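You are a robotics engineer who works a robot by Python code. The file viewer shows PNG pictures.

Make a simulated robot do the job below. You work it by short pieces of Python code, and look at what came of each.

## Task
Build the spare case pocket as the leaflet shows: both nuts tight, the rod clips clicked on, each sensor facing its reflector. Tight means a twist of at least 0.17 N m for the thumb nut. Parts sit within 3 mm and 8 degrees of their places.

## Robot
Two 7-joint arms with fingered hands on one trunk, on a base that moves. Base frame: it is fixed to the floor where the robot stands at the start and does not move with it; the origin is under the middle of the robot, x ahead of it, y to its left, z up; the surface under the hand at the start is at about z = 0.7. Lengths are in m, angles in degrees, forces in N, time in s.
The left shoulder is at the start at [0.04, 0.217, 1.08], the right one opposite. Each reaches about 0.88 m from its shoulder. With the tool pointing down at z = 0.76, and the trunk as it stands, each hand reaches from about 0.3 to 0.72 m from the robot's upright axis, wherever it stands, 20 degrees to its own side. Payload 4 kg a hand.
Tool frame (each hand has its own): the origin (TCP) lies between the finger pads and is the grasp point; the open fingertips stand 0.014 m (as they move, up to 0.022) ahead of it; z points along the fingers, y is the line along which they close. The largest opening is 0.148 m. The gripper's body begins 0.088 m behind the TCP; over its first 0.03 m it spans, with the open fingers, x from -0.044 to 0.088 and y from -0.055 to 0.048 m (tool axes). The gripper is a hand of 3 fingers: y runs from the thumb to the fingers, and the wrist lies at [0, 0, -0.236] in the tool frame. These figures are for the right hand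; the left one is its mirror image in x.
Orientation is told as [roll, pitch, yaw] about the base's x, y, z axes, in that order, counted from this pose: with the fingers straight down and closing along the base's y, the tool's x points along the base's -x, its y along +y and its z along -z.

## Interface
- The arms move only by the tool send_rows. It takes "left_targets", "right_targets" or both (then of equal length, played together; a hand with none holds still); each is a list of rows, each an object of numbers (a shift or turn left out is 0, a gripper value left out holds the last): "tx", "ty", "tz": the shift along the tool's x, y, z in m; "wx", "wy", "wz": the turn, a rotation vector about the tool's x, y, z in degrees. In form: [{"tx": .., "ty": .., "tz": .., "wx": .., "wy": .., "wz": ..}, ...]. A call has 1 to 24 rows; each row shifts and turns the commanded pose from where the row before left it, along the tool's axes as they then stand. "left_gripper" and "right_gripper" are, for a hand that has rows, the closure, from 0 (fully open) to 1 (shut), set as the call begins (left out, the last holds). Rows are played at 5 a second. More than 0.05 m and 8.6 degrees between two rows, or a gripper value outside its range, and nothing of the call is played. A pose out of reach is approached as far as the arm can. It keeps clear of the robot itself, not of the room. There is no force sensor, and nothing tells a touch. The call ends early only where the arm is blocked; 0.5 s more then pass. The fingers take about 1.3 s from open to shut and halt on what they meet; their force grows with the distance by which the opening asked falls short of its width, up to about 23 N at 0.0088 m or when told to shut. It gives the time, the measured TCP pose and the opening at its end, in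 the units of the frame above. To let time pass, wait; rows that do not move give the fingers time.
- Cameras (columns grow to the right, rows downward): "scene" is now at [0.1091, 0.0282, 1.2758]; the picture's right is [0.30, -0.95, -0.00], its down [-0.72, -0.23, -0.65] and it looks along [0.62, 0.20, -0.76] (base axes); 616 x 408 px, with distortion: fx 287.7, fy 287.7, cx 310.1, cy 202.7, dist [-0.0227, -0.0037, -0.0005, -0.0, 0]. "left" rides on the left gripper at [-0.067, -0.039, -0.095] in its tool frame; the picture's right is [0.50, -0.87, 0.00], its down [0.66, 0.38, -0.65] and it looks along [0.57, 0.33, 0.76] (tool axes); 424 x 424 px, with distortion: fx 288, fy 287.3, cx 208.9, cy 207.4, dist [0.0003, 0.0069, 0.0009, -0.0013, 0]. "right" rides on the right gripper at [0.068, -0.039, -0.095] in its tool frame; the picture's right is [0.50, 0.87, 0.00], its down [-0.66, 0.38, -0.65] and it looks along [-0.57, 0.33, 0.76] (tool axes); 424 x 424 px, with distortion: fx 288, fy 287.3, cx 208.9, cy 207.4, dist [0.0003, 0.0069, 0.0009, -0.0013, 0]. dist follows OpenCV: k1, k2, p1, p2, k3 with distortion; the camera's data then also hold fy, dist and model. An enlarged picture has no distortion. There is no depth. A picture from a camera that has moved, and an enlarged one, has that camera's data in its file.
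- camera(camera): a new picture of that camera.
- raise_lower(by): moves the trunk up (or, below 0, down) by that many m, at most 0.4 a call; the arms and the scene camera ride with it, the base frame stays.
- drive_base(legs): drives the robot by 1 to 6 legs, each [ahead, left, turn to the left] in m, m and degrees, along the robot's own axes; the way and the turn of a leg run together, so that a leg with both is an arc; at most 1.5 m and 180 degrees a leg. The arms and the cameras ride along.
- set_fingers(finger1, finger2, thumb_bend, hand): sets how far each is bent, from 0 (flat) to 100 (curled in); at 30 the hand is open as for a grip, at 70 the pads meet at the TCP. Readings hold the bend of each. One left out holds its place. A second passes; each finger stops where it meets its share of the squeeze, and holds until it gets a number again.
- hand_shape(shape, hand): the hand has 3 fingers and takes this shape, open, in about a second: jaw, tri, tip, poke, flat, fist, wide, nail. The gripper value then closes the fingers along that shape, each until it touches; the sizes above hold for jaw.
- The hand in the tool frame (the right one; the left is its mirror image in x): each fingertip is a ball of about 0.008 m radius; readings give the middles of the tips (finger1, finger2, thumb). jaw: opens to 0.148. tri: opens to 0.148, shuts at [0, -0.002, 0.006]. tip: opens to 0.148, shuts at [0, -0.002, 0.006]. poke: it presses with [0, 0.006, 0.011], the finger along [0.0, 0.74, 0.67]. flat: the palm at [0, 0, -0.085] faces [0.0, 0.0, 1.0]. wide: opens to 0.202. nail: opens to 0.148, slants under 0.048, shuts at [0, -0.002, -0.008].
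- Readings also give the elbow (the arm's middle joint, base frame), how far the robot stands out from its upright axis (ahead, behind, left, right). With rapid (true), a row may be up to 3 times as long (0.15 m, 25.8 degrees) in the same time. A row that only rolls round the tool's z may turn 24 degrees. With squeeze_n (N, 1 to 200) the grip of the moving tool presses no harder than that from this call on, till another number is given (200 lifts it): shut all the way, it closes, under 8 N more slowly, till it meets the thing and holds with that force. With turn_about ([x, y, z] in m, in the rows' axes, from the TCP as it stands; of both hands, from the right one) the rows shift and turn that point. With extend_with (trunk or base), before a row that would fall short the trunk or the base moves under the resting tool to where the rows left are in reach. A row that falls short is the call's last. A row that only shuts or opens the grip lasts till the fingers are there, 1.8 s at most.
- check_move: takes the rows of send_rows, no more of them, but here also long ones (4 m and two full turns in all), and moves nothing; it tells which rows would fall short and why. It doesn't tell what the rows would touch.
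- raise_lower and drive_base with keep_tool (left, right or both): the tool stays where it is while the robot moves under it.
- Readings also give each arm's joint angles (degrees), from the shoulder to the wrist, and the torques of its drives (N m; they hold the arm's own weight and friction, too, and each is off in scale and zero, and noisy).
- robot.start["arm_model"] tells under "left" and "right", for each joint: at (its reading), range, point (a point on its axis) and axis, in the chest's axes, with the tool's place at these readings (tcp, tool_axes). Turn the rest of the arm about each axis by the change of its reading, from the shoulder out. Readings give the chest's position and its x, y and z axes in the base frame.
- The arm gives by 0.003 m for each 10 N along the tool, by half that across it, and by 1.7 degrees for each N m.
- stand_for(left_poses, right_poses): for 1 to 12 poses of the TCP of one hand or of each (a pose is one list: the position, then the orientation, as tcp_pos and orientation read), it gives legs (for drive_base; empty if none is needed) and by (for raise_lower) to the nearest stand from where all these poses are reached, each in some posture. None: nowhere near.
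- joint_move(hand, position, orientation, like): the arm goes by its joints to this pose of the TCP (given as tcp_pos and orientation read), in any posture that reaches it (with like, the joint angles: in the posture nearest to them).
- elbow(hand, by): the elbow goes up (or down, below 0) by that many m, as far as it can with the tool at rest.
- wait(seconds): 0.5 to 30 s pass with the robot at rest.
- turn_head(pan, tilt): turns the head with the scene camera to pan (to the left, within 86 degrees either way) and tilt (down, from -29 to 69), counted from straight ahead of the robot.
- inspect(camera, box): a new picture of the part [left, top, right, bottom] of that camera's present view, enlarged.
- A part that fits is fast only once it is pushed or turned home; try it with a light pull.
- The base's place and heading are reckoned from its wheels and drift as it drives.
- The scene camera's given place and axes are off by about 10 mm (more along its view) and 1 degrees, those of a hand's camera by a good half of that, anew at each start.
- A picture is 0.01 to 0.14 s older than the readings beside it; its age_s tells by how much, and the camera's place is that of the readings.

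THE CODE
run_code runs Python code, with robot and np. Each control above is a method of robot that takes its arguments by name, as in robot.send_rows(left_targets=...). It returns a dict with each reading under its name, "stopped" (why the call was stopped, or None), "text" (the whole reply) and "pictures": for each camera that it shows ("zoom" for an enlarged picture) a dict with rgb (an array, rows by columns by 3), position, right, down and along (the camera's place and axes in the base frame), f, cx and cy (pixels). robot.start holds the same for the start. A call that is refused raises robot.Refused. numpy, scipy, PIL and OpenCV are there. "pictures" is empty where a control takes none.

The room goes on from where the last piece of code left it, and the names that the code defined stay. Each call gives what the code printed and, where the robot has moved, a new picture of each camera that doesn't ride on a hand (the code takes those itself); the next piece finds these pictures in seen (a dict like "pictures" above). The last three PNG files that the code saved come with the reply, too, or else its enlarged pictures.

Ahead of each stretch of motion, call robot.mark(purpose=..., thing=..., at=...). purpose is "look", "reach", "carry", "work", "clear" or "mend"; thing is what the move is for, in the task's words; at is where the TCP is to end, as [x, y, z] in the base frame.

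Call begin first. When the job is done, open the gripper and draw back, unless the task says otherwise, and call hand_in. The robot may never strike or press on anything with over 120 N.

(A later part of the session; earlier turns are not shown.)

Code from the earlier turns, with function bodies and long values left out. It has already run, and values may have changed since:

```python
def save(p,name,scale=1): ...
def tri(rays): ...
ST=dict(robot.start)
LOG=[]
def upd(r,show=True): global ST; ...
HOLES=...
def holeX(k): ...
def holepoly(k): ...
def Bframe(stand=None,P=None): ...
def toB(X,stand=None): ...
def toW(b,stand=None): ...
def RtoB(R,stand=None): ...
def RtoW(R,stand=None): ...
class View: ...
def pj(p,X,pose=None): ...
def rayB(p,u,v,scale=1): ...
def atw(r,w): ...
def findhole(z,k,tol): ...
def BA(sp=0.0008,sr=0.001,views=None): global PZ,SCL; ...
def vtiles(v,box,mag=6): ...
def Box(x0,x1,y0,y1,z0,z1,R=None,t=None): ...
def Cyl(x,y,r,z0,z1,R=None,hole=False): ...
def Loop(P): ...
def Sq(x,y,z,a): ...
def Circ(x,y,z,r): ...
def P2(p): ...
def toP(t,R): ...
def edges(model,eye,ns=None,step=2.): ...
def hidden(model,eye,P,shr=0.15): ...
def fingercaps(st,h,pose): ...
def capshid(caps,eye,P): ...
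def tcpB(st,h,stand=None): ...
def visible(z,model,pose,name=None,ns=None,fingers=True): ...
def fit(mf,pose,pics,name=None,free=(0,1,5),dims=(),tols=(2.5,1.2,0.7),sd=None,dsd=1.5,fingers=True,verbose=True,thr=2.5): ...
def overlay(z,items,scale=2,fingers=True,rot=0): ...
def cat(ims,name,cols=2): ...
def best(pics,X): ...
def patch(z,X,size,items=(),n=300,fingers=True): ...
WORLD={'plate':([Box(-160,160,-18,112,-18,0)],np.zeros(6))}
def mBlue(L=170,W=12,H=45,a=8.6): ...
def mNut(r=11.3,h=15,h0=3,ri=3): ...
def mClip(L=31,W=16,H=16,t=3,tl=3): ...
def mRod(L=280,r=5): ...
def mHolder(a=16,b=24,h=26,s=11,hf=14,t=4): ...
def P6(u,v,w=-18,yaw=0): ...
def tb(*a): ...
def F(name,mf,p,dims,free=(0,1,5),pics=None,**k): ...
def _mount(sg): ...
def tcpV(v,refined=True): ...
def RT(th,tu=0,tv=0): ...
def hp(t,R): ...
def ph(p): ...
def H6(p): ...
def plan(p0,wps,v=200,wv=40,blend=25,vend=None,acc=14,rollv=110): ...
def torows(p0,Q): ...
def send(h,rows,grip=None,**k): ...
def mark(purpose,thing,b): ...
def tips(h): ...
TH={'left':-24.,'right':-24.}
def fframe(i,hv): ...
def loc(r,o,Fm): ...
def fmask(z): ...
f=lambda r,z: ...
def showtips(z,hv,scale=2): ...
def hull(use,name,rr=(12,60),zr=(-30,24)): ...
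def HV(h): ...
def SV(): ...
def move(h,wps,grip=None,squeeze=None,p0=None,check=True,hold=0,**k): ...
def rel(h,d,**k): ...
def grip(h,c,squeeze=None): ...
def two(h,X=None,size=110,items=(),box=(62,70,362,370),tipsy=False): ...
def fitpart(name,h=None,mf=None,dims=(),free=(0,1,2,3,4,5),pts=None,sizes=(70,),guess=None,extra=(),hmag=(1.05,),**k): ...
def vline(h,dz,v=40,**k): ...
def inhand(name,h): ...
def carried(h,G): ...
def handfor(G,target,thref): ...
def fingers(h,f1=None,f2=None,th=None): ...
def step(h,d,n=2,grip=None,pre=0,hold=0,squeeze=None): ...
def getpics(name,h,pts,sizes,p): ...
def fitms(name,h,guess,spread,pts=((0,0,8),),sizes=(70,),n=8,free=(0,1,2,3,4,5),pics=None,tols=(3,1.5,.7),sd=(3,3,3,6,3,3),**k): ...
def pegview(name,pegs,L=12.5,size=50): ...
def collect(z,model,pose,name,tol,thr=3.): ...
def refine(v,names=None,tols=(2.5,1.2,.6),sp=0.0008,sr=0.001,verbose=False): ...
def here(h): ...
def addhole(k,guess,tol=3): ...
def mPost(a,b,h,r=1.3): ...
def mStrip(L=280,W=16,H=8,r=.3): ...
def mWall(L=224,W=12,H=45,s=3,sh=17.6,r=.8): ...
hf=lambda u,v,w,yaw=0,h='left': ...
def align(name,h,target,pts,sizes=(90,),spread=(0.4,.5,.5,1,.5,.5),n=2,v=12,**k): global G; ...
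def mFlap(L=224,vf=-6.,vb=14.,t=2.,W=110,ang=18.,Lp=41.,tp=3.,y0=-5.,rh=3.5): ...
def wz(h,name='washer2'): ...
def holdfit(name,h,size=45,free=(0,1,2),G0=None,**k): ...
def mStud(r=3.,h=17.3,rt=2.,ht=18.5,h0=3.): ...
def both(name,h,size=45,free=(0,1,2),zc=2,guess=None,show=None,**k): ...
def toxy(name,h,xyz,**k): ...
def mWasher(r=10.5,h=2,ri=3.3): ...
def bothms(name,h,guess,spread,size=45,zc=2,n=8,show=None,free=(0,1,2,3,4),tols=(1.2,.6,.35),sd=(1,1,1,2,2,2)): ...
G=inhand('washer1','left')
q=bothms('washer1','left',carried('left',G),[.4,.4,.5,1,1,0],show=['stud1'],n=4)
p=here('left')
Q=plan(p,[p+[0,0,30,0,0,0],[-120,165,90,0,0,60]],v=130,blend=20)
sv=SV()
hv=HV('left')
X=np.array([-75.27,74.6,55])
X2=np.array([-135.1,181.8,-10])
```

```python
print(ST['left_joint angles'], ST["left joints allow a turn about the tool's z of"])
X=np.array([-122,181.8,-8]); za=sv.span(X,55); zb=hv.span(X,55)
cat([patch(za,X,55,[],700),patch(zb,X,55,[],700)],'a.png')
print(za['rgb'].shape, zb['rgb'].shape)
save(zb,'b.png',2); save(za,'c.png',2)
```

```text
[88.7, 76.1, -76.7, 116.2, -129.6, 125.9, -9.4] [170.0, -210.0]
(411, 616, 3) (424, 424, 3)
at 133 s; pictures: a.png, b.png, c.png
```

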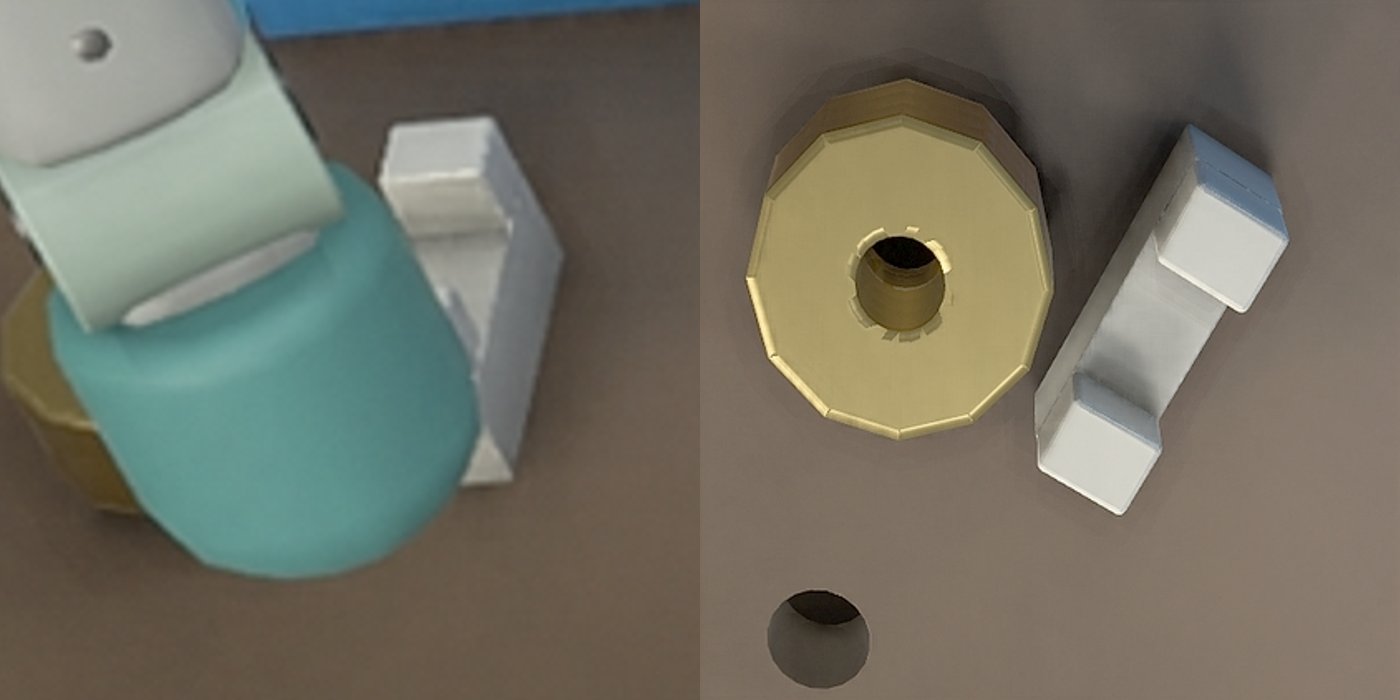

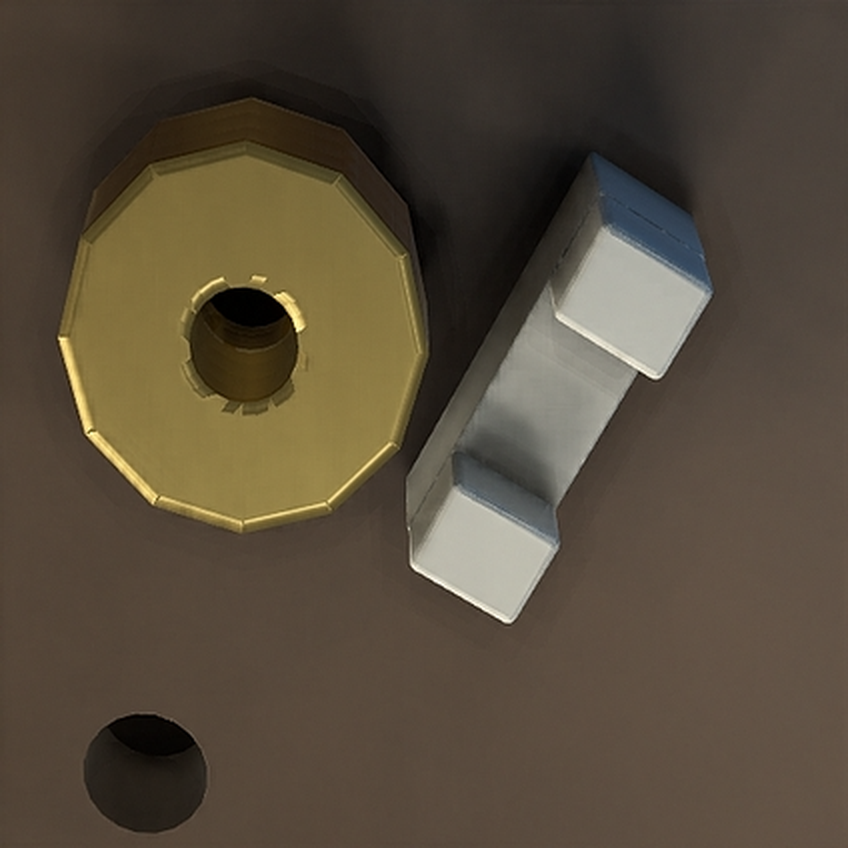

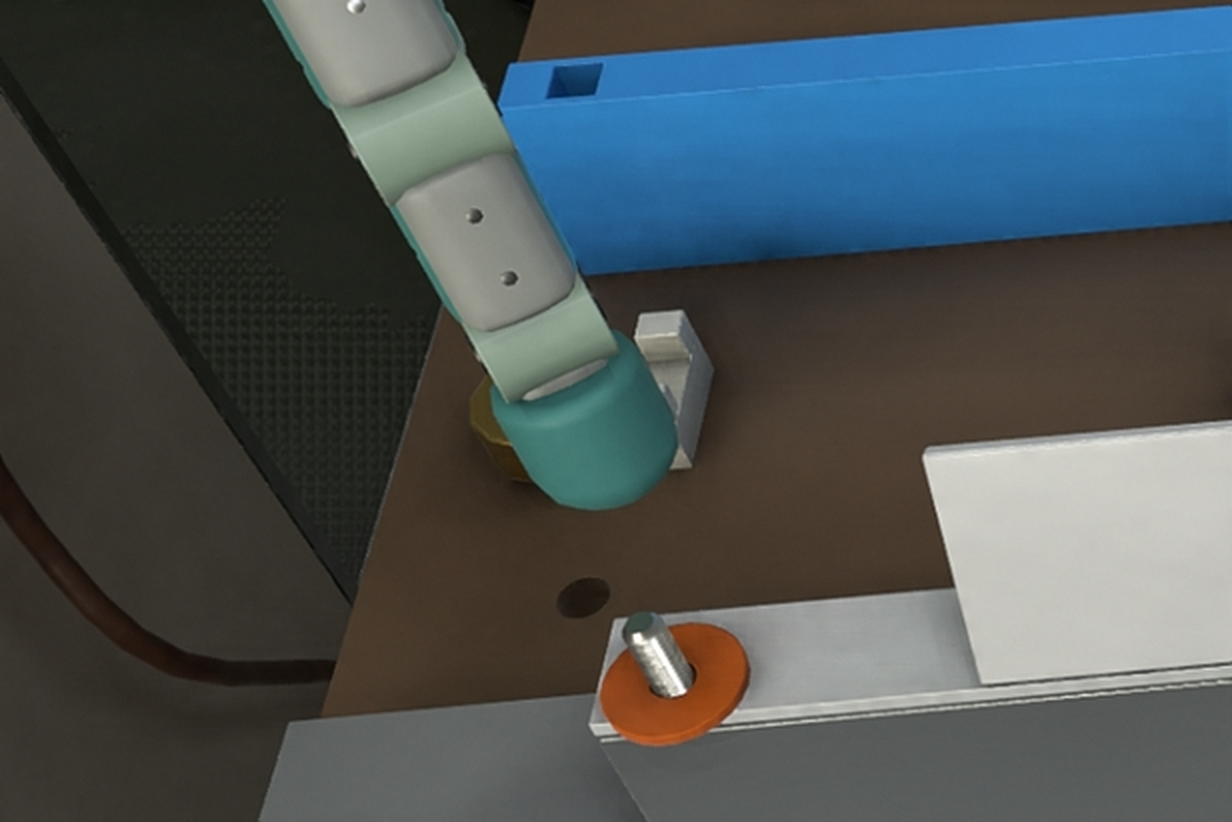

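```python
for (a,b) in [((604,220),(637,314)),((712,292),(683,310)),((661,379),(680,333))]:
    print(tri([rayB(zb,*a,2),rayB(za,*b,2)]))
Hh=float(np.ravel(tri([rayB(zb,712,292,2),rayB(za,683,310,2)])[0])[-1]) if isinstance(tri([rayB(zb,712,292,2),rayB(za,683,310,2)]),tuple) else tri([rayB(zb,712,292,2),rayB(za,683,310,2)])[2]
for a in [(604,220),(712,292),(661,379),(553,313),(454,481),(560,545),(511,624),(409,563)]: print(atw(rayB(zb,*a,2),Hh))
for a in [(243,143),(338,175),(409,255),(428,350),(401,445),(332,512),(244,532),(155,504),(87,432),(60,335),(82,241),(154,166)]:
    x=atw(rayB(zb,*a,2),-2); print(np.round(x,2), np.round(np.degrees(np.arctan2(x[1]-181.8,x[0]+135.1))), np.round(np.hypot(x[1]-181.8,x[0]+135.1),2))
print(WORLD['nut1'])
```

```text
(array([-119.8423,  199.0752,   -1.1803]), [np.float64(0.13695721431787627), np.float64(0.1369572143178706)])
(array([-111.7868,  199.0369,   -1.2228]), [np.float64(0.01998418844500161), np.float64(0.019984188444980806)])
(array([-111.5255,  193.3246,   -1.3226]), [np.float64(0.18819434903724486), np.float64(0.18819434903723825)])
[-119.7162  199.1376   -1.2228]
[-111.8041  199.0266   -1.2228]
[-111.711   193.2493   -1.2228]
[-119.5898  193.1609   -1.2228]
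[-119.7274  181.5153   -1.2228]
[-111.7301  181.4736   -1.2228]
[-111.793   175.5214   -1.2228]
[-119.6116  175.6145   -1.2228]
[-140.45  191.84   -2.  ] 118.0 11.37
[-134.71  193.14   -2.  ] 88.0 11.35
[-128.8   191.43   -2.  ] 57.0 11.51
[-125.03  187.3    -2.  ] 29.0 11.47
[-123.63  181.54   -2.  ] -1.0 11.47
[-125.4   175.72   -2.  ] -32.0 11.45
[-129.72  171.78   -2.  ] -62.0 11.38
[-135.51  170.49   -2.  ] -92.0 11.32
[-141.24  172.33   -2.  ] -123.0 11.29
[-145.22  176.7    -2.  ] -153.0 11.33
[-146.39  182.22   -2.  ] 178.0 11.3
[-144.47  188.09   -2.  ] 146.0 11.29
([{'k': 'c', 'r': np.float64(11.263520520138634), 'z0': np.float64(5.138343745047215), 'z1': np.float64(16.064467585795054), 'R': array([[1., 0., 0.],
       [0., 1., 0.],
       [0., 0., 1.]]), 't': array([0., 0., 0.]), 'hole': False}, {'k': 'l', 'P': array([[ 3.2017,  0.    , 16.0645],
       [ 3.045 ,  0.9894, 16.0645],
       [ 2.5902,  1.8819, 16.0645],
       [ 1.8819,  2.5902, 16.0645],
       [ 0.9894,  3.045 , 16.0645],
       [ 0.    ,  3.2017, 16.0645],
       [-0.9894,  3.045 , 16.0645],
       [-1.8819,  2.5902, 16.0645],
       [-2.5902,  1.8819, 16.0645],
       [-3.045 ,  0.9894, 16.0645],
       [-3.2017,  0.    , 16.0645],
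       [-3.045 , -0.9894, 16.0645],
       [-2.5902, -1.8819, 16.0645],
       [-1.8819, -2.5902, 16.0645],
       [-0.9894, -3.045 , 16.0645],
       [-0.    , -3.2017, 16.0645],
       [ 0.9894, -3.045 , 16.0645],
       [ 1.8819, -2.5902, 16.0645],
       [ 2.5902, -1.8819, 16.0645],
       [ 3.045 , -0.9894, 16.0645]]), 'R': array([[1., 0., 0.],
       [0., 1., 0.],
       [0., 0., 1.]]), 't': array([0., 0., 0.])}], array([-135.0788,  181.8033,  -18.    ,    0.    ,    0.    ,    0.    ]))
at 133 s; pictures: none, as the robot has not moved
```

```python
import os,glob
print(os.getcwd(), sorted(glob.glob('*.png'),key=os.path.getmtime)[-60:])
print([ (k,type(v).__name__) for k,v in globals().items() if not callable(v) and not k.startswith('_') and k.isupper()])
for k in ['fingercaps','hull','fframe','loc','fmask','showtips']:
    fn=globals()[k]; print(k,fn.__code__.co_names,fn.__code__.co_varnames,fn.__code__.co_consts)
```

```text
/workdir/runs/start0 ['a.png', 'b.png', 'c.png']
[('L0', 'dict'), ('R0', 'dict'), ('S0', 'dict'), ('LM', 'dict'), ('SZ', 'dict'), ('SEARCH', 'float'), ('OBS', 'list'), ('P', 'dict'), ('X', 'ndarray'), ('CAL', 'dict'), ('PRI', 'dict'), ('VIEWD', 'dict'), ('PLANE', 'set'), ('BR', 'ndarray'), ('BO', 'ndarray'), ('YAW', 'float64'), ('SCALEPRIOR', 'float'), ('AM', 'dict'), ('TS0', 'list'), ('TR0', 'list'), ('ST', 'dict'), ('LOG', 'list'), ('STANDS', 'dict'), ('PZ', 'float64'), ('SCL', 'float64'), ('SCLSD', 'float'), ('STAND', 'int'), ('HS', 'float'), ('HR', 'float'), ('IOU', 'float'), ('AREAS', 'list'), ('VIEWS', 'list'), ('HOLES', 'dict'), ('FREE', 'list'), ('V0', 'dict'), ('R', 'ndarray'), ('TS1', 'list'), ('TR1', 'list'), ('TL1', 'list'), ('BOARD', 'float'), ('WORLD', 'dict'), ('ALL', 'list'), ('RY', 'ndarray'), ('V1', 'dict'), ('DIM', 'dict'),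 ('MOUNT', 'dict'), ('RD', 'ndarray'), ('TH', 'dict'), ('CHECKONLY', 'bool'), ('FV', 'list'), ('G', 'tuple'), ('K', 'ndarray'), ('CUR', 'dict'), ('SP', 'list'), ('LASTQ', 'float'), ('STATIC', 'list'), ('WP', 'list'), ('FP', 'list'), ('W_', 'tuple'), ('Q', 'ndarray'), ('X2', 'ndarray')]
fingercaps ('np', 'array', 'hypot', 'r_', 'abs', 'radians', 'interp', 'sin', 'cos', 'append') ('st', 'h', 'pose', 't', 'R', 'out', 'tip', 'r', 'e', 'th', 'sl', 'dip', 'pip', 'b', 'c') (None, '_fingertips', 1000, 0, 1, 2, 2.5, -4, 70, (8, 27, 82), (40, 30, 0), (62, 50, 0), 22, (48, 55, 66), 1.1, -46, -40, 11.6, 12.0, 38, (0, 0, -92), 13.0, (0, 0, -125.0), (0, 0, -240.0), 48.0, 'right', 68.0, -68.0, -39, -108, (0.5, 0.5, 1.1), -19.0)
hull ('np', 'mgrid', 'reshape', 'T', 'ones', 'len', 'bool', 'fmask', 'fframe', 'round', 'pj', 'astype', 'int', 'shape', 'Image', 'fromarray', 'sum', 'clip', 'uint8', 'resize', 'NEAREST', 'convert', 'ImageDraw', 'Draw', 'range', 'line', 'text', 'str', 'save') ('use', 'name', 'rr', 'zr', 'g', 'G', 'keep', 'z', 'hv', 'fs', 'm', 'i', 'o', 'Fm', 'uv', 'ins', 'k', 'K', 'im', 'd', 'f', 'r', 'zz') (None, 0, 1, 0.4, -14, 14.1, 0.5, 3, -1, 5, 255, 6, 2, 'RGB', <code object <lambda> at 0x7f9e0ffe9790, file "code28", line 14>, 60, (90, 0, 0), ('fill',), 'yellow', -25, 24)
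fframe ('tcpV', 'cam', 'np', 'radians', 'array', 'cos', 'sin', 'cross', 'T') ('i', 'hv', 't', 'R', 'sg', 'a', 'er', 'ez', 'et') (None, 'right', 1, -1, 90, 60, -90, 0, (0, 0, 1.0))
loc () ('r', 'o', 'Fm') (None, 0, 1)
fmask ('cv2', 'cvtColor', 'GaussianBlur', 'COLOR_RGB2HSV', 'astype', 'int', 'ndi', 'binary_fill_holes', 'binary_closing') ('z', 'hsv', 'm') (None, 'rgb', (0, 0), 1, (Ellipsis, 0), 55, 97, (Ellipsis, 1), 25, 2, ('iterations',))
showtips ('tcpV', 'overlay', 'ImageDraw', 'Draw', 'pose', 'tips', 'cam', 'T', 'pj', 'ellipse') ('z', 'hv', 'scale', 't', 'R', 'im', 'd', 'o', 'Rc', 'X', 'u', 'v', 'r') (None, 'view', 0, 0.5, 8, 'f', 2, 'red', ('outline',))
at 133 s; pictures: none, as the robot has not moved
```

```python
print(type(LOG[0]), len(LOG), list(LOG[-1])[:8] if isinstance(LOG[-1],dict) else LOG[-1])
rows=[]
for s in LOG:
    if isinstance(s,dict) and 'left_fingertips' in s:
        t=np.array(s['left_fingertips'])*1e3
        rows.append((s['time'],s.get('left_shape'),np.round(np.hypot(t[:,0],t[:,1]),1).tolist(),np.round(t[:,2],1).tolist(),round(s['left_width']*1e3,1)))
last=None
for r_ in rows:
    if last is None or abs(r_[4]-last)>1: print(r_)
    last=r_[4]
print({k:(np.round(holeX(k),1) ) for k in HOLES if k.startswith('rT') or k.startswith('rB')})
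print(atw(rayB(zb,146,773,2),-18))
```

```text
<class 'dict'> 83 ['stopped', 'text', 'time', 'left_tcp_pos', 'left_orientation', 'left_width', 'left_shape', 'left_bend']
(2.1, 'jaw', [82.3, 82.1, 81.5], [6.3, 5.4, 5.7], 147.5)
(8.1, 'nail', [28.0, 27.2, 28.1], [-8.4, -8.0, -8.2], 38.8)
(12.3, 'fingers', [27.5, 26.6, 19.8], [4.9, 5.7, -1.5], 25.8)
(13.4, 'fingers', [27.7, 28.0, 27.7], [6.4, 5.6, 6.4], 33.7)
(14.3, 'jaw', [79.7, 78.9, 82.0], [7.3, 7.0, 6.6], 140.4)
(16.3, 'jaw', [26.9, 26.2, 32.7], [5.1, 4.3, 4.8], 46.4)
(17.8, 'jaw', [28.6, 27.7, 27.7], [5.2, 5.2, 5.8], 41.5)
(18.6, 'jaw', [21.8, 21.4, 19.7], [5.5, 5.8, 5.7], 23.5)
(20.4, 'jaw', [11.3, 4.4, 10.1], [6.0, 6.7, 6.2], 0.1)
(22.3, 'jaw', [25.6, 26.6, 25.9], [5.8, 5.8, 5.7], 35.3)
(25.0, 'jaw', [8.6, 8.8, 18.7], [1.8, 2.8, 5.6], 17.1)
(29.0, 'jaw', [27.2, 26.2, 26.0], [5.1, 5.4, 6.1], 37.2)
(29.8, 'fingers', [27.2, 26.9, 23.0], [5.1, 5.7, 6.8], 28.4)
(32.2, 'jaw', [25.0, 24.3, 23.3], [5.4, 6.1, 6.3], 33.6)
(34.0, 'jaw', [14.0, 13.3, 17.9], [3.0, 3.5, 5.3], 22.4)
(35.9, 'jaw', [26.6, 25.5, 26.3], [6.0, 5.8, 5.8], 35.9)
(37.2, 'fingers', [26.2, 26.6, 16.6], [6.0, 5.7, 8.9], 22.0)
(38.3, 'fingers', [27.2, 27.4, 11.8], [5.1, 6.0, 5.9], 20.1)
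(39.6, 'fingers', [26.9, 26.9, 5.5], [6.7, 5.6, 5.2], 15.0)
(41.6, 'jaw', [23.6, 24.6, 24.2], [6.0, 6.4, 5.8], 31.4)
(43.2, 'jaw', [14.3, 12.2, 20.3], [5.1, 6.4, 5.9], 19.3)
(48.0, 'jaw', [25.6, 26.5, 26.9], [5.0, 6.0, 5.8], 37.3)
(50.7, 'fingers', [25.7, 27.2, 15.4], [5.8, 6.3, 8.0], 21.5)
(51.2, 'fingers', [28.0, 29.0, 11.2], [6.4, 6.4, 6.4], 20.2)
(61.1, 'jaw', [37.3, 38.3, 41.6], [6.0, 6.1, 6.3], 64.3)
(63.5, 'jaw', [18.1, 16.6, 17.1], [7.0, 8.4, 6.8], 13.5)
(66.1, 'jaw', [31.8, 32.1, 32.2], [6.5, 6.1, 5.8], 47.3)
(70.1, 'jaw', [9.5, 6.1, 17.4], [2.8, 4.1, 5.6], 13.9)
(85.0, 'jaw', [28.0, 29.8, 29.3], [5.9, 5.8, 6.1], 42.7)
(88.8, 'jaw', [8.1, 5.7, 9.5], [4.9, 5.6, 5.2], 1.3)
(96.6, 'nail', [78.2, 78.2, 78.7], [7.1, 6.7, 6.7], 137.5)
(99.7, 'nail', [23.4, 22.9, 23.9], [-8.1, -8.4, -7.6], 31.7)
(103.0, 'nail', [14.6, 15.0, 16.3], [-8.3, -8.1, -7.9], 13.4)
(112.7, 'nail', [21.5, 21.7, 21.6], [-7.8, -8.8, -7.9], 26.8)
(115.4, 'nail', [9.5, 8.9, 9.6], [-9.5, -9.0, -9.3], 3.8)
(119.9, 'nail', [21.4, 22.1, 21.8], [-7.2, -8.9, -8.3], 27.3)
(121.3, 'nail', [15.6, 16.3, 15.5], [-8.0, -8.5, -8.6], 15.6)
(132.4, 'nail', [21.3, 22.0, 21.7], [-7.7, -7.9, -7.9], 27.1)
(133.3, 'jaw', [80.1, 80.2, 81.1], [7.7, 6.1, 5.3], 144.2)
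{'rB1': array([-25. ,  45.5,   0. ]), 'rB2': array([75. , 45.5,  0. ]), 'rT1': array([-125.7,  147.3,  -18. ]), 'rT2': array([ 94.3, 147.2, -18. ]), 'rT3': array([ 54.3, 282.1, -18. ])}
[-125.6629  147.4114  -18.    ]
at 133 s; pictures: none, as the robot has not moved
```

```python
mark('reach','first thumb nut',(-139.4,164.3,0))
move('left',[(-139.4,164.3,52,76),(-139.4,164.3,30,76)],grip=0.547,v=70,blend=12)
print(tips('left'))
sv=SV(); hv=HV('left')
X=np.array([-130,205,30]); za=sv.span(X,130); zb=hv.full
save(overlay(za,[(k,*WORLD[k]) for k in ['nut1','blue']],2),'a.png') if False else None
cat([patch(za,X,130,[(k,*WORLD[k]) for k in ['nut1','blue']],800)],'a.png',1); save(zb,'b.png',2)
```

```text
left rows 5 at [-140.2   163.81   30.34   -0.27   -0.06   75.97] err [-0.8  -0.49  0.34 -0.27 -0.06 -0.03] holes 5 width 72.4 t 134.9
[[-36.8  21.3   6.1]
 [ 37.   21.1   5.7]
 [ -0.1 -47.1   5.6]]
at 135 s; pictures: scene, a.png, b.png
```

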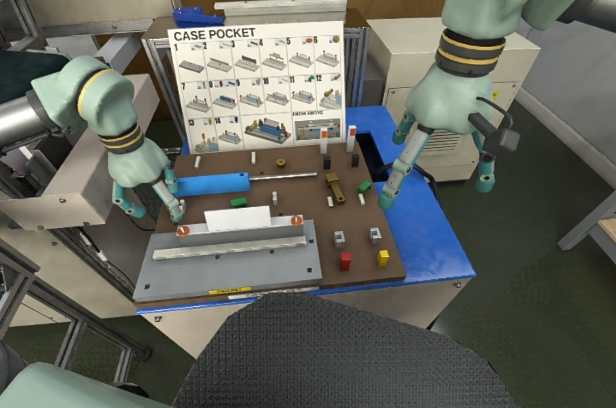

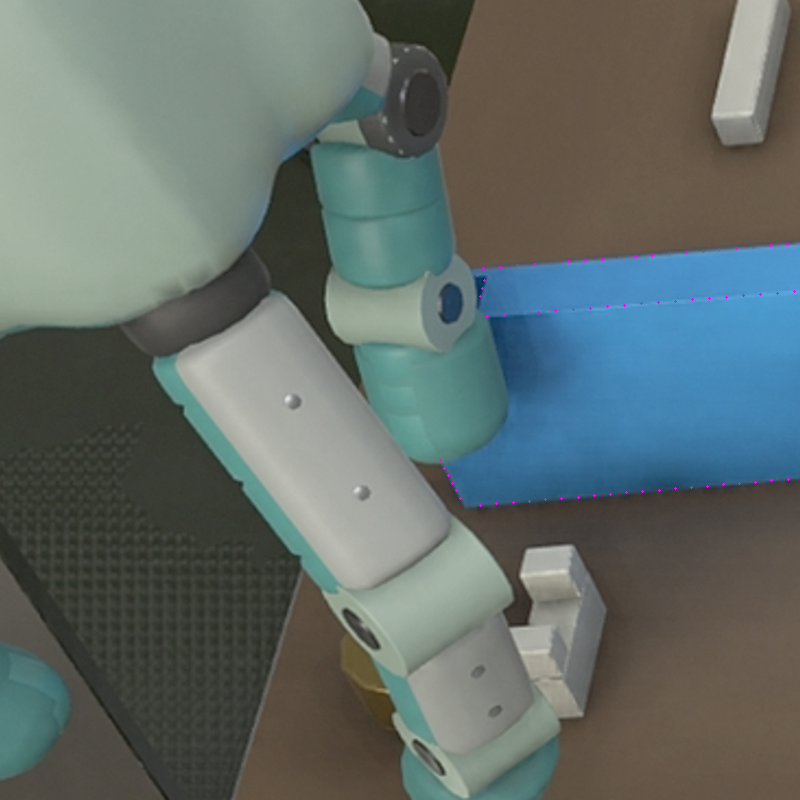

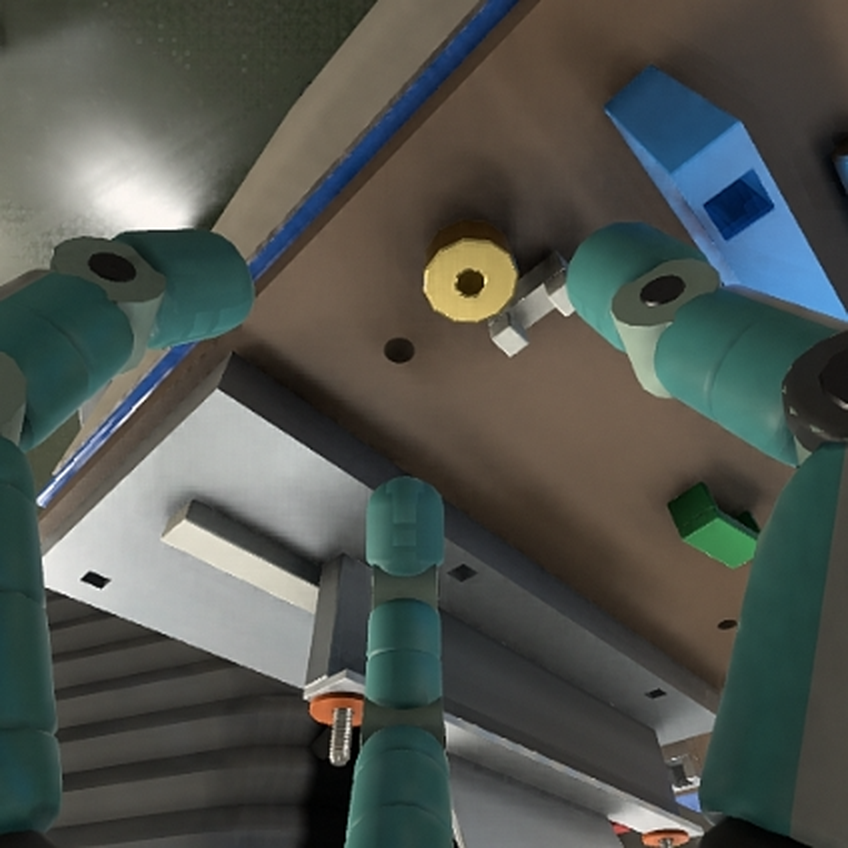

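```python
t,R=tcpV(hv)
def totool(rayod,plane_n,off):
    o,d=rayod; o=R.T@(o-t); d=R.T@d; s=(off-o@plane_n)/(d@plane_n); return o+s*d
print(t,R)
save(za,'a.png',2)
for off in (-10,-11.5,-13): print('hand DIP',totool(rayB(zb,663,290,2),np.array([1.,0,0]),off))
print('blue edge in tool',R.T@(np.array([-124.5,226.5,27])-t), 'tips',tips('left'))
upd(robot.inspect(camera='left',box=[250,80,424,254]),False) if False else None
z2=hv.zoom([260,90,424,254]) if False else None
```

```text
[-140.1985  163.8078   30.3442] [[ 0.9702 -0.2424  0.001 ]
 [-0.2424 -0.9702 -0.0048]
 [ 0.0021  0.0044 -1.    ]]
hand DIP [-10.     -51.3838 -17.9159]
hand DIP [-11.5    -51.0857 -20.0317]
hand DIP [-13.     -50.7877 -22.1474]
blue edge in tool [  0.0246 -64.6419   3.0594] tips [[-36.8  21.3   6.1]
 [ 37.   21.1   5.7]
 [ -0.1 -47.1   5.6]]
at 135 s; pictures: a.png
```

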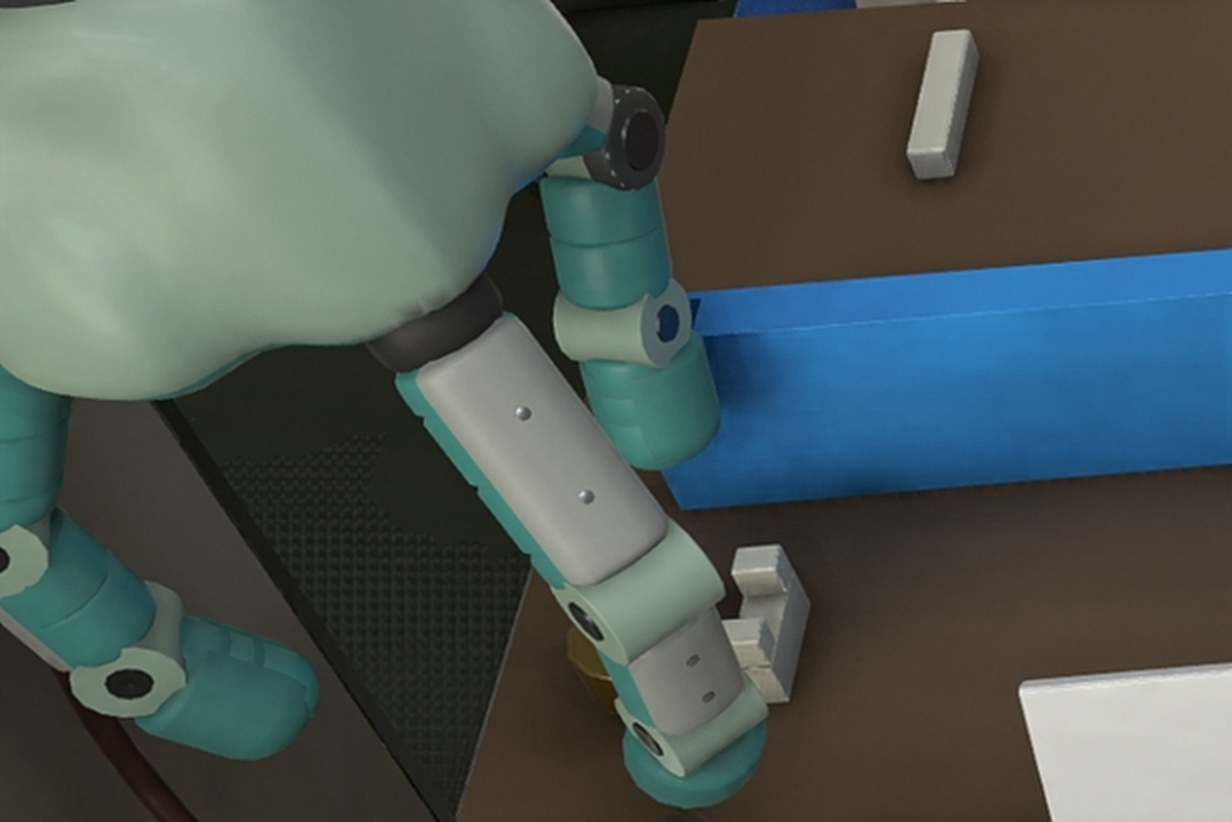

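```python
for off in (10,11.5,13):
    print(off,'thumb DIP',totool(rayB(za,667,323,2),np.array([1.,0,0]),off),'PIP',totool(rayB(za,642,141,2),np.array([1.,0,0]),off))
def fplane(ang,px,offs):
    er=np.array([np.cos(np.radians(ang)),np.sin(np.radians(ang)),0]); et=np.array([-er[1],er[0],0])
    for off in offs:
        out=[]
        for q in px:
            x=totool(rayB(za,*q,2),et,off); out.append((round(x@er,1),round(x[2],1)))
        print(ang,off,out)
fplane(30,[(586,621),(648,739)],(10,11.5,13))
fplane(150,[(129,683),(-5,557)],(-10,-11.5,-13))
```

```text
10 thumb DIP [ 10.     -51.1087 -14.5282] PIP [ 10.     -65.6064 -44.0809]
11.5 thumb DIP [ 11.5    -49.3981 -16.3603] PIP [ 11.5    -63.8315 -45.7821]
13 thumb DIP [ 13.     -47.6875 -18.1924] PIP [ 13.     -62.0567 -47.4832]
30 10 [(np.float64(68.7), np.float64(-49.1)), (np.float64(65.4), np.float64(-18.7))]
30 11.5 [(np.float64(74.4), np.float64(-54.5)), (np.float64(71.1), np.float64(-24.5))]
30 13 [(np.float64(80.0), np.float64(-59.9)), (np.float64(76.9), np.float64(-30.3))]
150 -10 [(np.float64(54.3), np.float64(-11.5)), (np.float64(58.9), np.float64(-43.9))]
150 -11.5 [(np.float64(53.7), np.float64(-12.9)), (np.float64(58.2), np.float64(-45.2))]
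150 -13 [(np.float64(53.0), np.float64(-14.2)), (np.float64(57.6), np.float64(-46.4))]
at 135 s; pictures: none, as the robot has not moved
```

```python
move('left',[(-139.5,164.0,-0.2,76)],v=40)
print(tips('left'))
hv=HV('left'); save(hv.full,'b.png',2)
q,pics=fitpart('nut1','left',free=(0,1),pts=[(0,0,10)]) if False else (None,None)
sv=SV(); X=np.array([-130,195,10]); za=sv.span(X,110); cat([patch(za,X,110,[(k,*WORLD[k]) for k in ['nut1','blue']],800)],'a.png',1)
```

```text
left rows 5 at [-139.1   164.08   -0.59    0.08   -0.1    75.99] err [ 0.4   0.08 -0.39  0.08 -0.1  -0.01] holes 3 width 66.8 t 136.4
[[-35.8  20.6   6. ]
 [ 35.5  19.9   5.5]
 [  0.1 -41.3   5.9]]
at 136 s; pictures: scene, b.png, a.png
```

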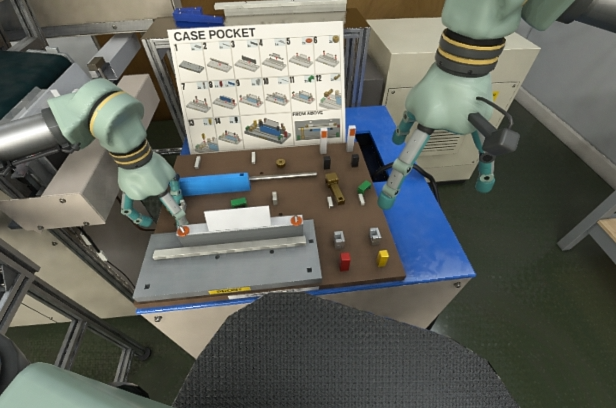

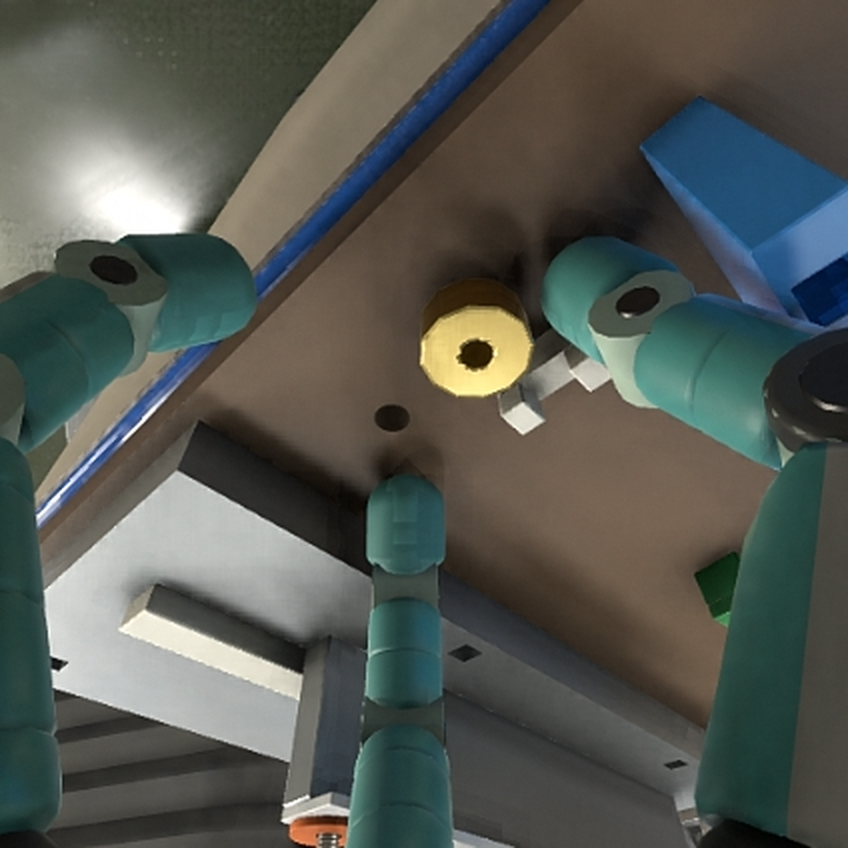

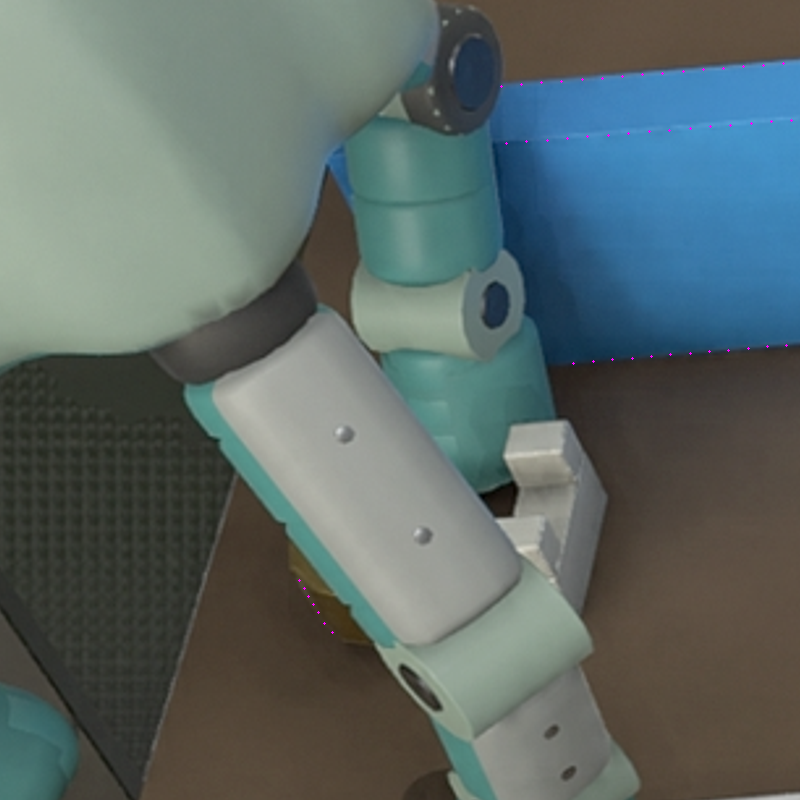

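```python
grip('left',1.0,6)
hv=HV('left'); save(hv.full,'b.png',2)
p=here('left')
q,pics=fitms('nut1','left',[p[0],p[1],-18,0,0,0],np.array([2,2,.3,1,1,0]),pts=[(0,0,12)],sizes=(55,),n=6,free=(0,1,2,3,4))
cat([patch(z,q[:3]+[0,0,10],55,[('nut1',*WORLD['nut1'])],620) for z in pics],'a.png')
```

```text
left grip 1.0 at [-139.14  164.4    -0.67    0.09   -0.1    75.91] width 16.0 tips [[-16.9, 9.5, 6.2], [13.7, 8.1, 6.0], [0.0, -14.0, 5.8]] t 138.8
scores [293, 293, 288, 288, 288, 273]
nut1 pose [-140.75  162.13  -17.9     0.96    0.21    0.  ]  sd [0.18 0.15 0.06 0.54 0.71] n 77 med 0.15
at 139 s; pictures: scene, b.png, a.png
```

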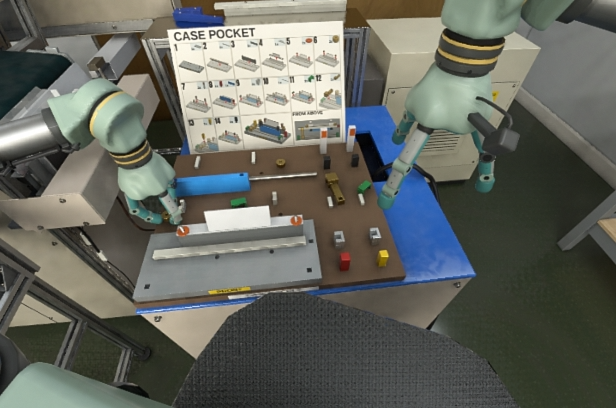

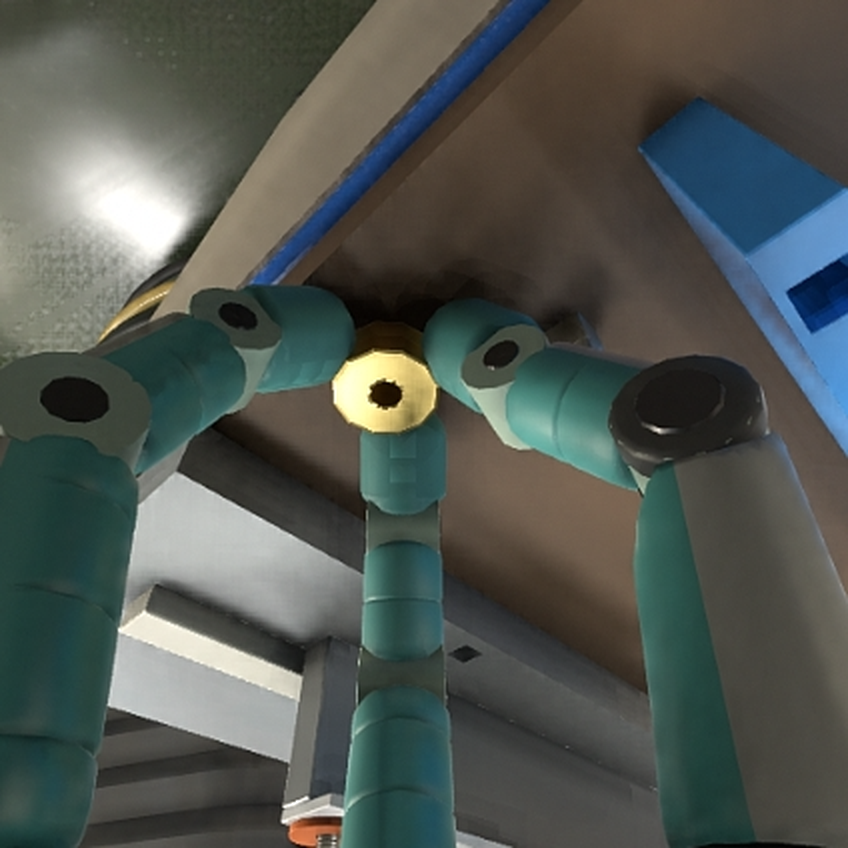

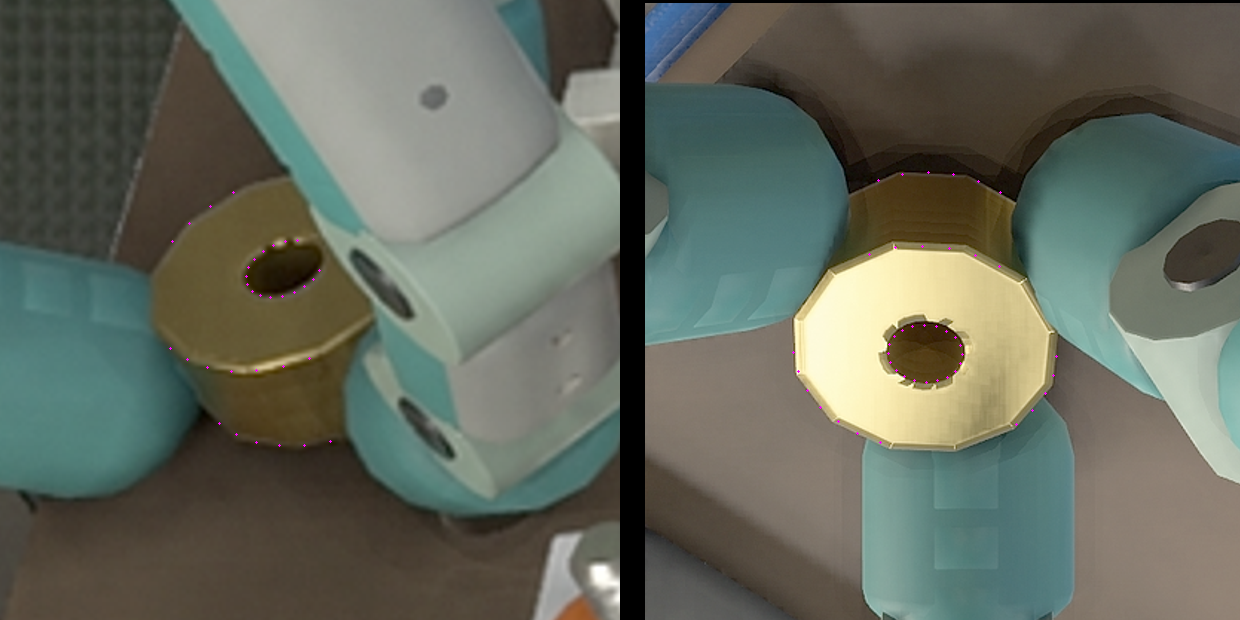

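```python
print(ST['left_joint angles'])
G=inhand('nut1','left'); print(G)
p=here('left')
def hnut(xyz,th,h='left'):
    """hand pose, upright, with thumb direction th, that puts the held part's origin at xyz"""
    Rr=RT(th); return np.r_[np.array(xyz,float)-Rr@G[0],0,0,th]
tg=hnut((-75.27,74.6,68),205); print(tg)
mark('carry','first thumb nut',tg[:3])
move('left',[p+[0,0,28,0,0,0],[-118,138,92,0,0,130],tg+[0,0,8,0,0,-8],tg],v=90,wv=42,blend=15,squeeze=10)
print(ST['left_joint angles'],ST.get("left joints allow a turn about the tool's z of"),tips('left'))
q=bothms('nut1','left',carried('left',G),[1,1,1,2,2,0],size=55,zc=6,show=['stud1'],n=6); print(q, carried('left',G))
```

```text
[73.3, 79.4, -76.8, 116.3, -128.4, 106.9, 13.0]
(array([-1.0306,  2.6245, 17.2241]), array([[ 0.9699, -0.2434,  0.0088],
       [-0.2435, -0.9698,  0.0134],
       [ 0.0053, -0.0152, -0.9999]]))
[-78.0841  74.4249  85.2241   0.       0.     205.    ]
left rows 18 at [-76.73  73.04  85.15  -0.01   0.33 205.22] err [ 1.36 -1.39 -0.07 -0.01  0.33  0.22] holes 1 width 15.9 t 143.0
[71.5, 72.4, -54.7, 136.0, -131.8, 135.2, 152.1] [330.0, -40.0] [[-15.7  10.9   5.8]
 [ 12.9   8.9   5.6]
 [  0.2 -13.1   4.8]]
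scores [380, 378, 377, 377, 376, 374]
nut1 pose [-73.34  74.11  67.88   1.61   1.83 129.31]  sd [0.16 0.15 0.13 0.4  0.6 ] n 87 med 0.10
[-73.3385  74.1055  67.8821   1.6062   1.8254 129.3114] [-74.0137  73.222   67.9123  -0.7943   0.8081 129.3114]
at 143 s; pictures: scene, a.png
```

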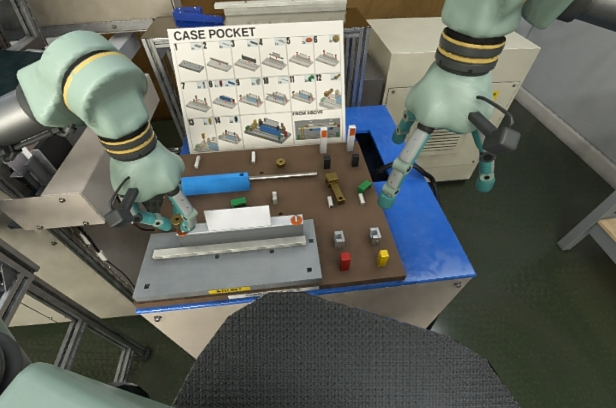

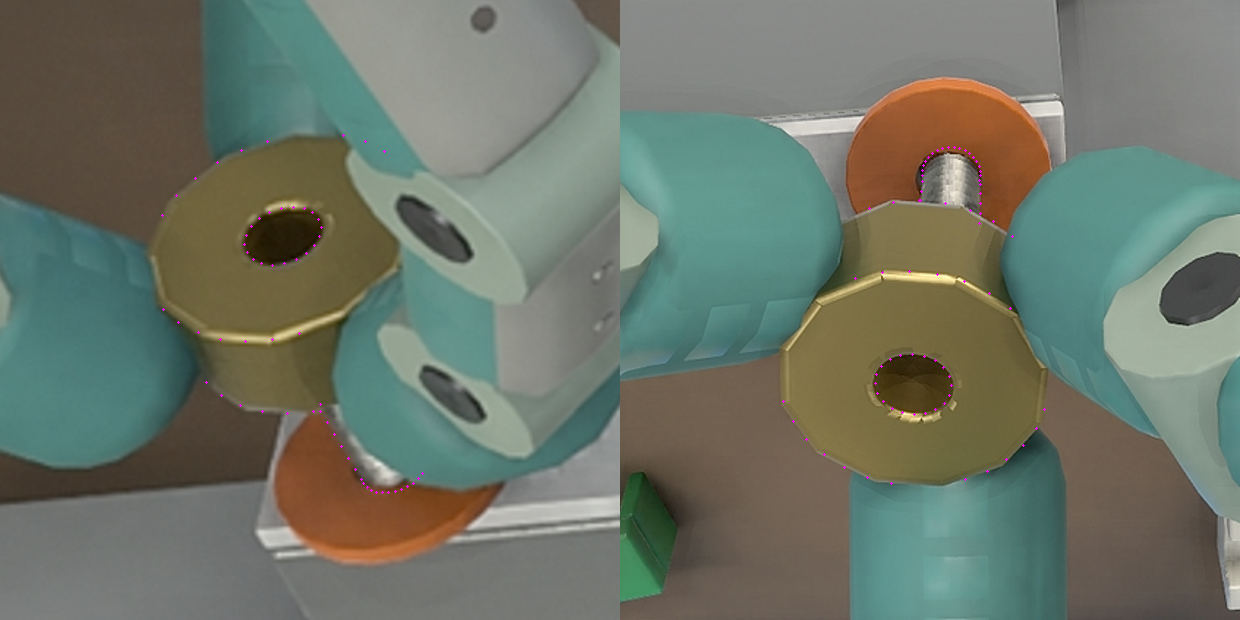

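```python
G=inhand('nut1','left'); print(G)
p=here('left'); d=np.array([-75.27,74.6,64.6])-WORLD['nut1'][1][:3]; d[:2]+=[.15,0]
Q=np.array([p+np.r_[d[:2]*.7,d[2]*.3,0,0,0],p+np.r_[d[:2],d[2]*.7,0,0,0],p+np.r_[d,0,0,0]])
send('left',torows(p,Q)); print(here('left'))
q=bothms('nut1','left',carried('left',G),[.5,.5,.5,1,1,0],size=55,zc=6,show=['stud1'],n=4); print(q, carried('left',G), P2(q)[1][:,2])
```

```text
(array([-0.5191,  3.6119, 17.2503]), array([[ 0.9692, -0.2436, -0.0366],
       [-0.2433, -0.9699,  0.0116],
       [-0.0384, -0.0024, -0.9993]]))
[-78.6578  73.3656  81.9882   0.0138   0.2684 205.1542]
scores [369, 369, 366, 365]
nut1 pose [-75.25  74.49  64.9    0.96   1.25 129.25]  sd [0.17 0.16 0.14 0.39 0.65] n 85 med 0.12
[-75.2458  74.4895  64.8997   0.9587   1.2479 129.2462] [-75.2487  74.4352  64.722    1.6311   1.7652 129.2462] [ 0.0218 -0.0167  0.9996]
at 144 s; pictures: scene, a.png
```

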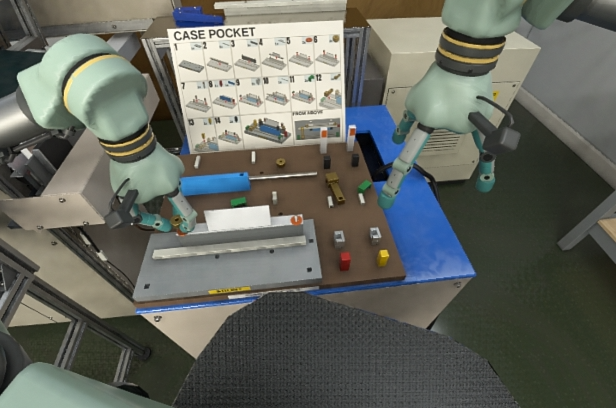

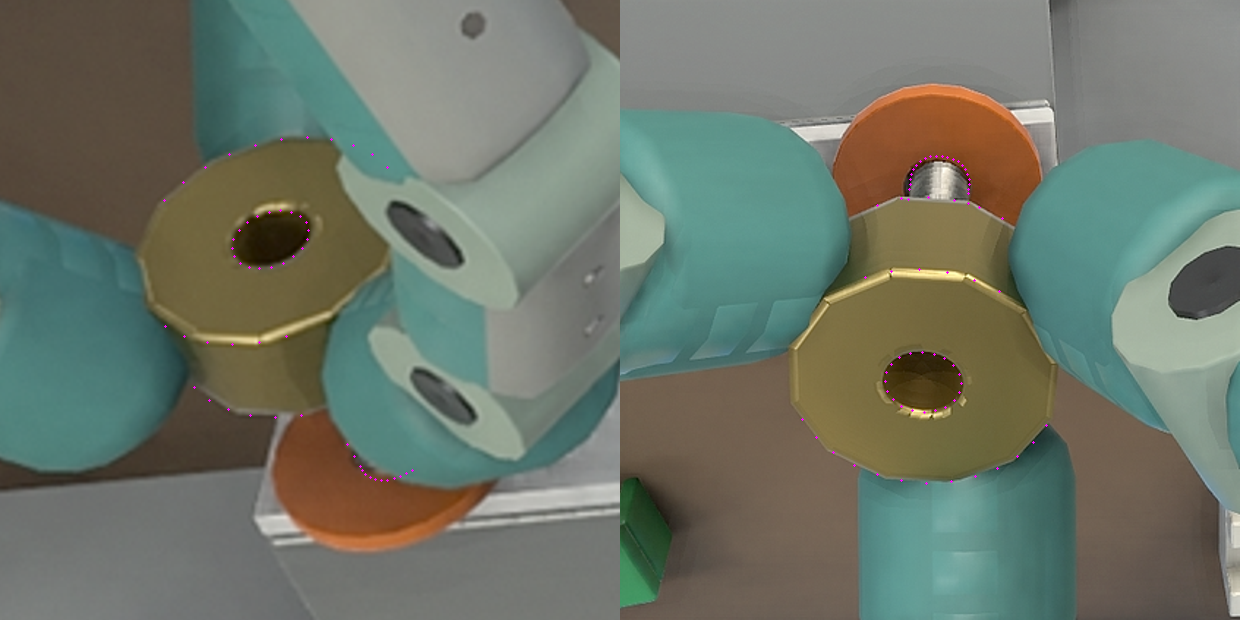

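```python
def tq(h='left'): return ST[h+'_joint torques']
print(tq())
step('left',(-.15,.15,-4.5),n=3); print(tq(),tips('left'))
q=bothms('nut1','left',carried('left',G),[.5,.5,1.5,1,1,0],size=55,zc=6,show=['stud1'],n=6); print(q, carried('left',G), P2(q)[1][:,2])
```

```text
[8.73, 3.06, 6.31, -0.65, 0.05, -0.01, -0.01]
left step [-0.15  0.15 -4.5   0.    0.    0.  ] at [-77.59  73.76  77.95  -0.01   0.31 205.01] moved [ 1.07  0.39 -4.04 -0.03  0.05 -0.14] width 16.0 t 145.1
[7.65, 6.31, 6.02, -0.07, 0.03, -0.08, -0.01] [[-15.7  10.9   5.8]
 [ 14.2   8.8   6.8]
 [  0.2 -13.1   4.8]]
scores [378, 378, 378, 377, 377, 377]
nut1 pose [-74.38  75.1   60.6    0.92   1.87 129.1 ]  sd [0.16 0.15 0.13 0.39 0.6 ] n 84 med 0.10
[-74.3805  75.104   60.6013   0.9205   1.8748 129.1026] [-74.1879  74.8118  60.6768   1.6071   1.8069 129.1026] [ 0.0327 -0.0161  0.9993]
at 145 s; pictures: scene, a.png
```

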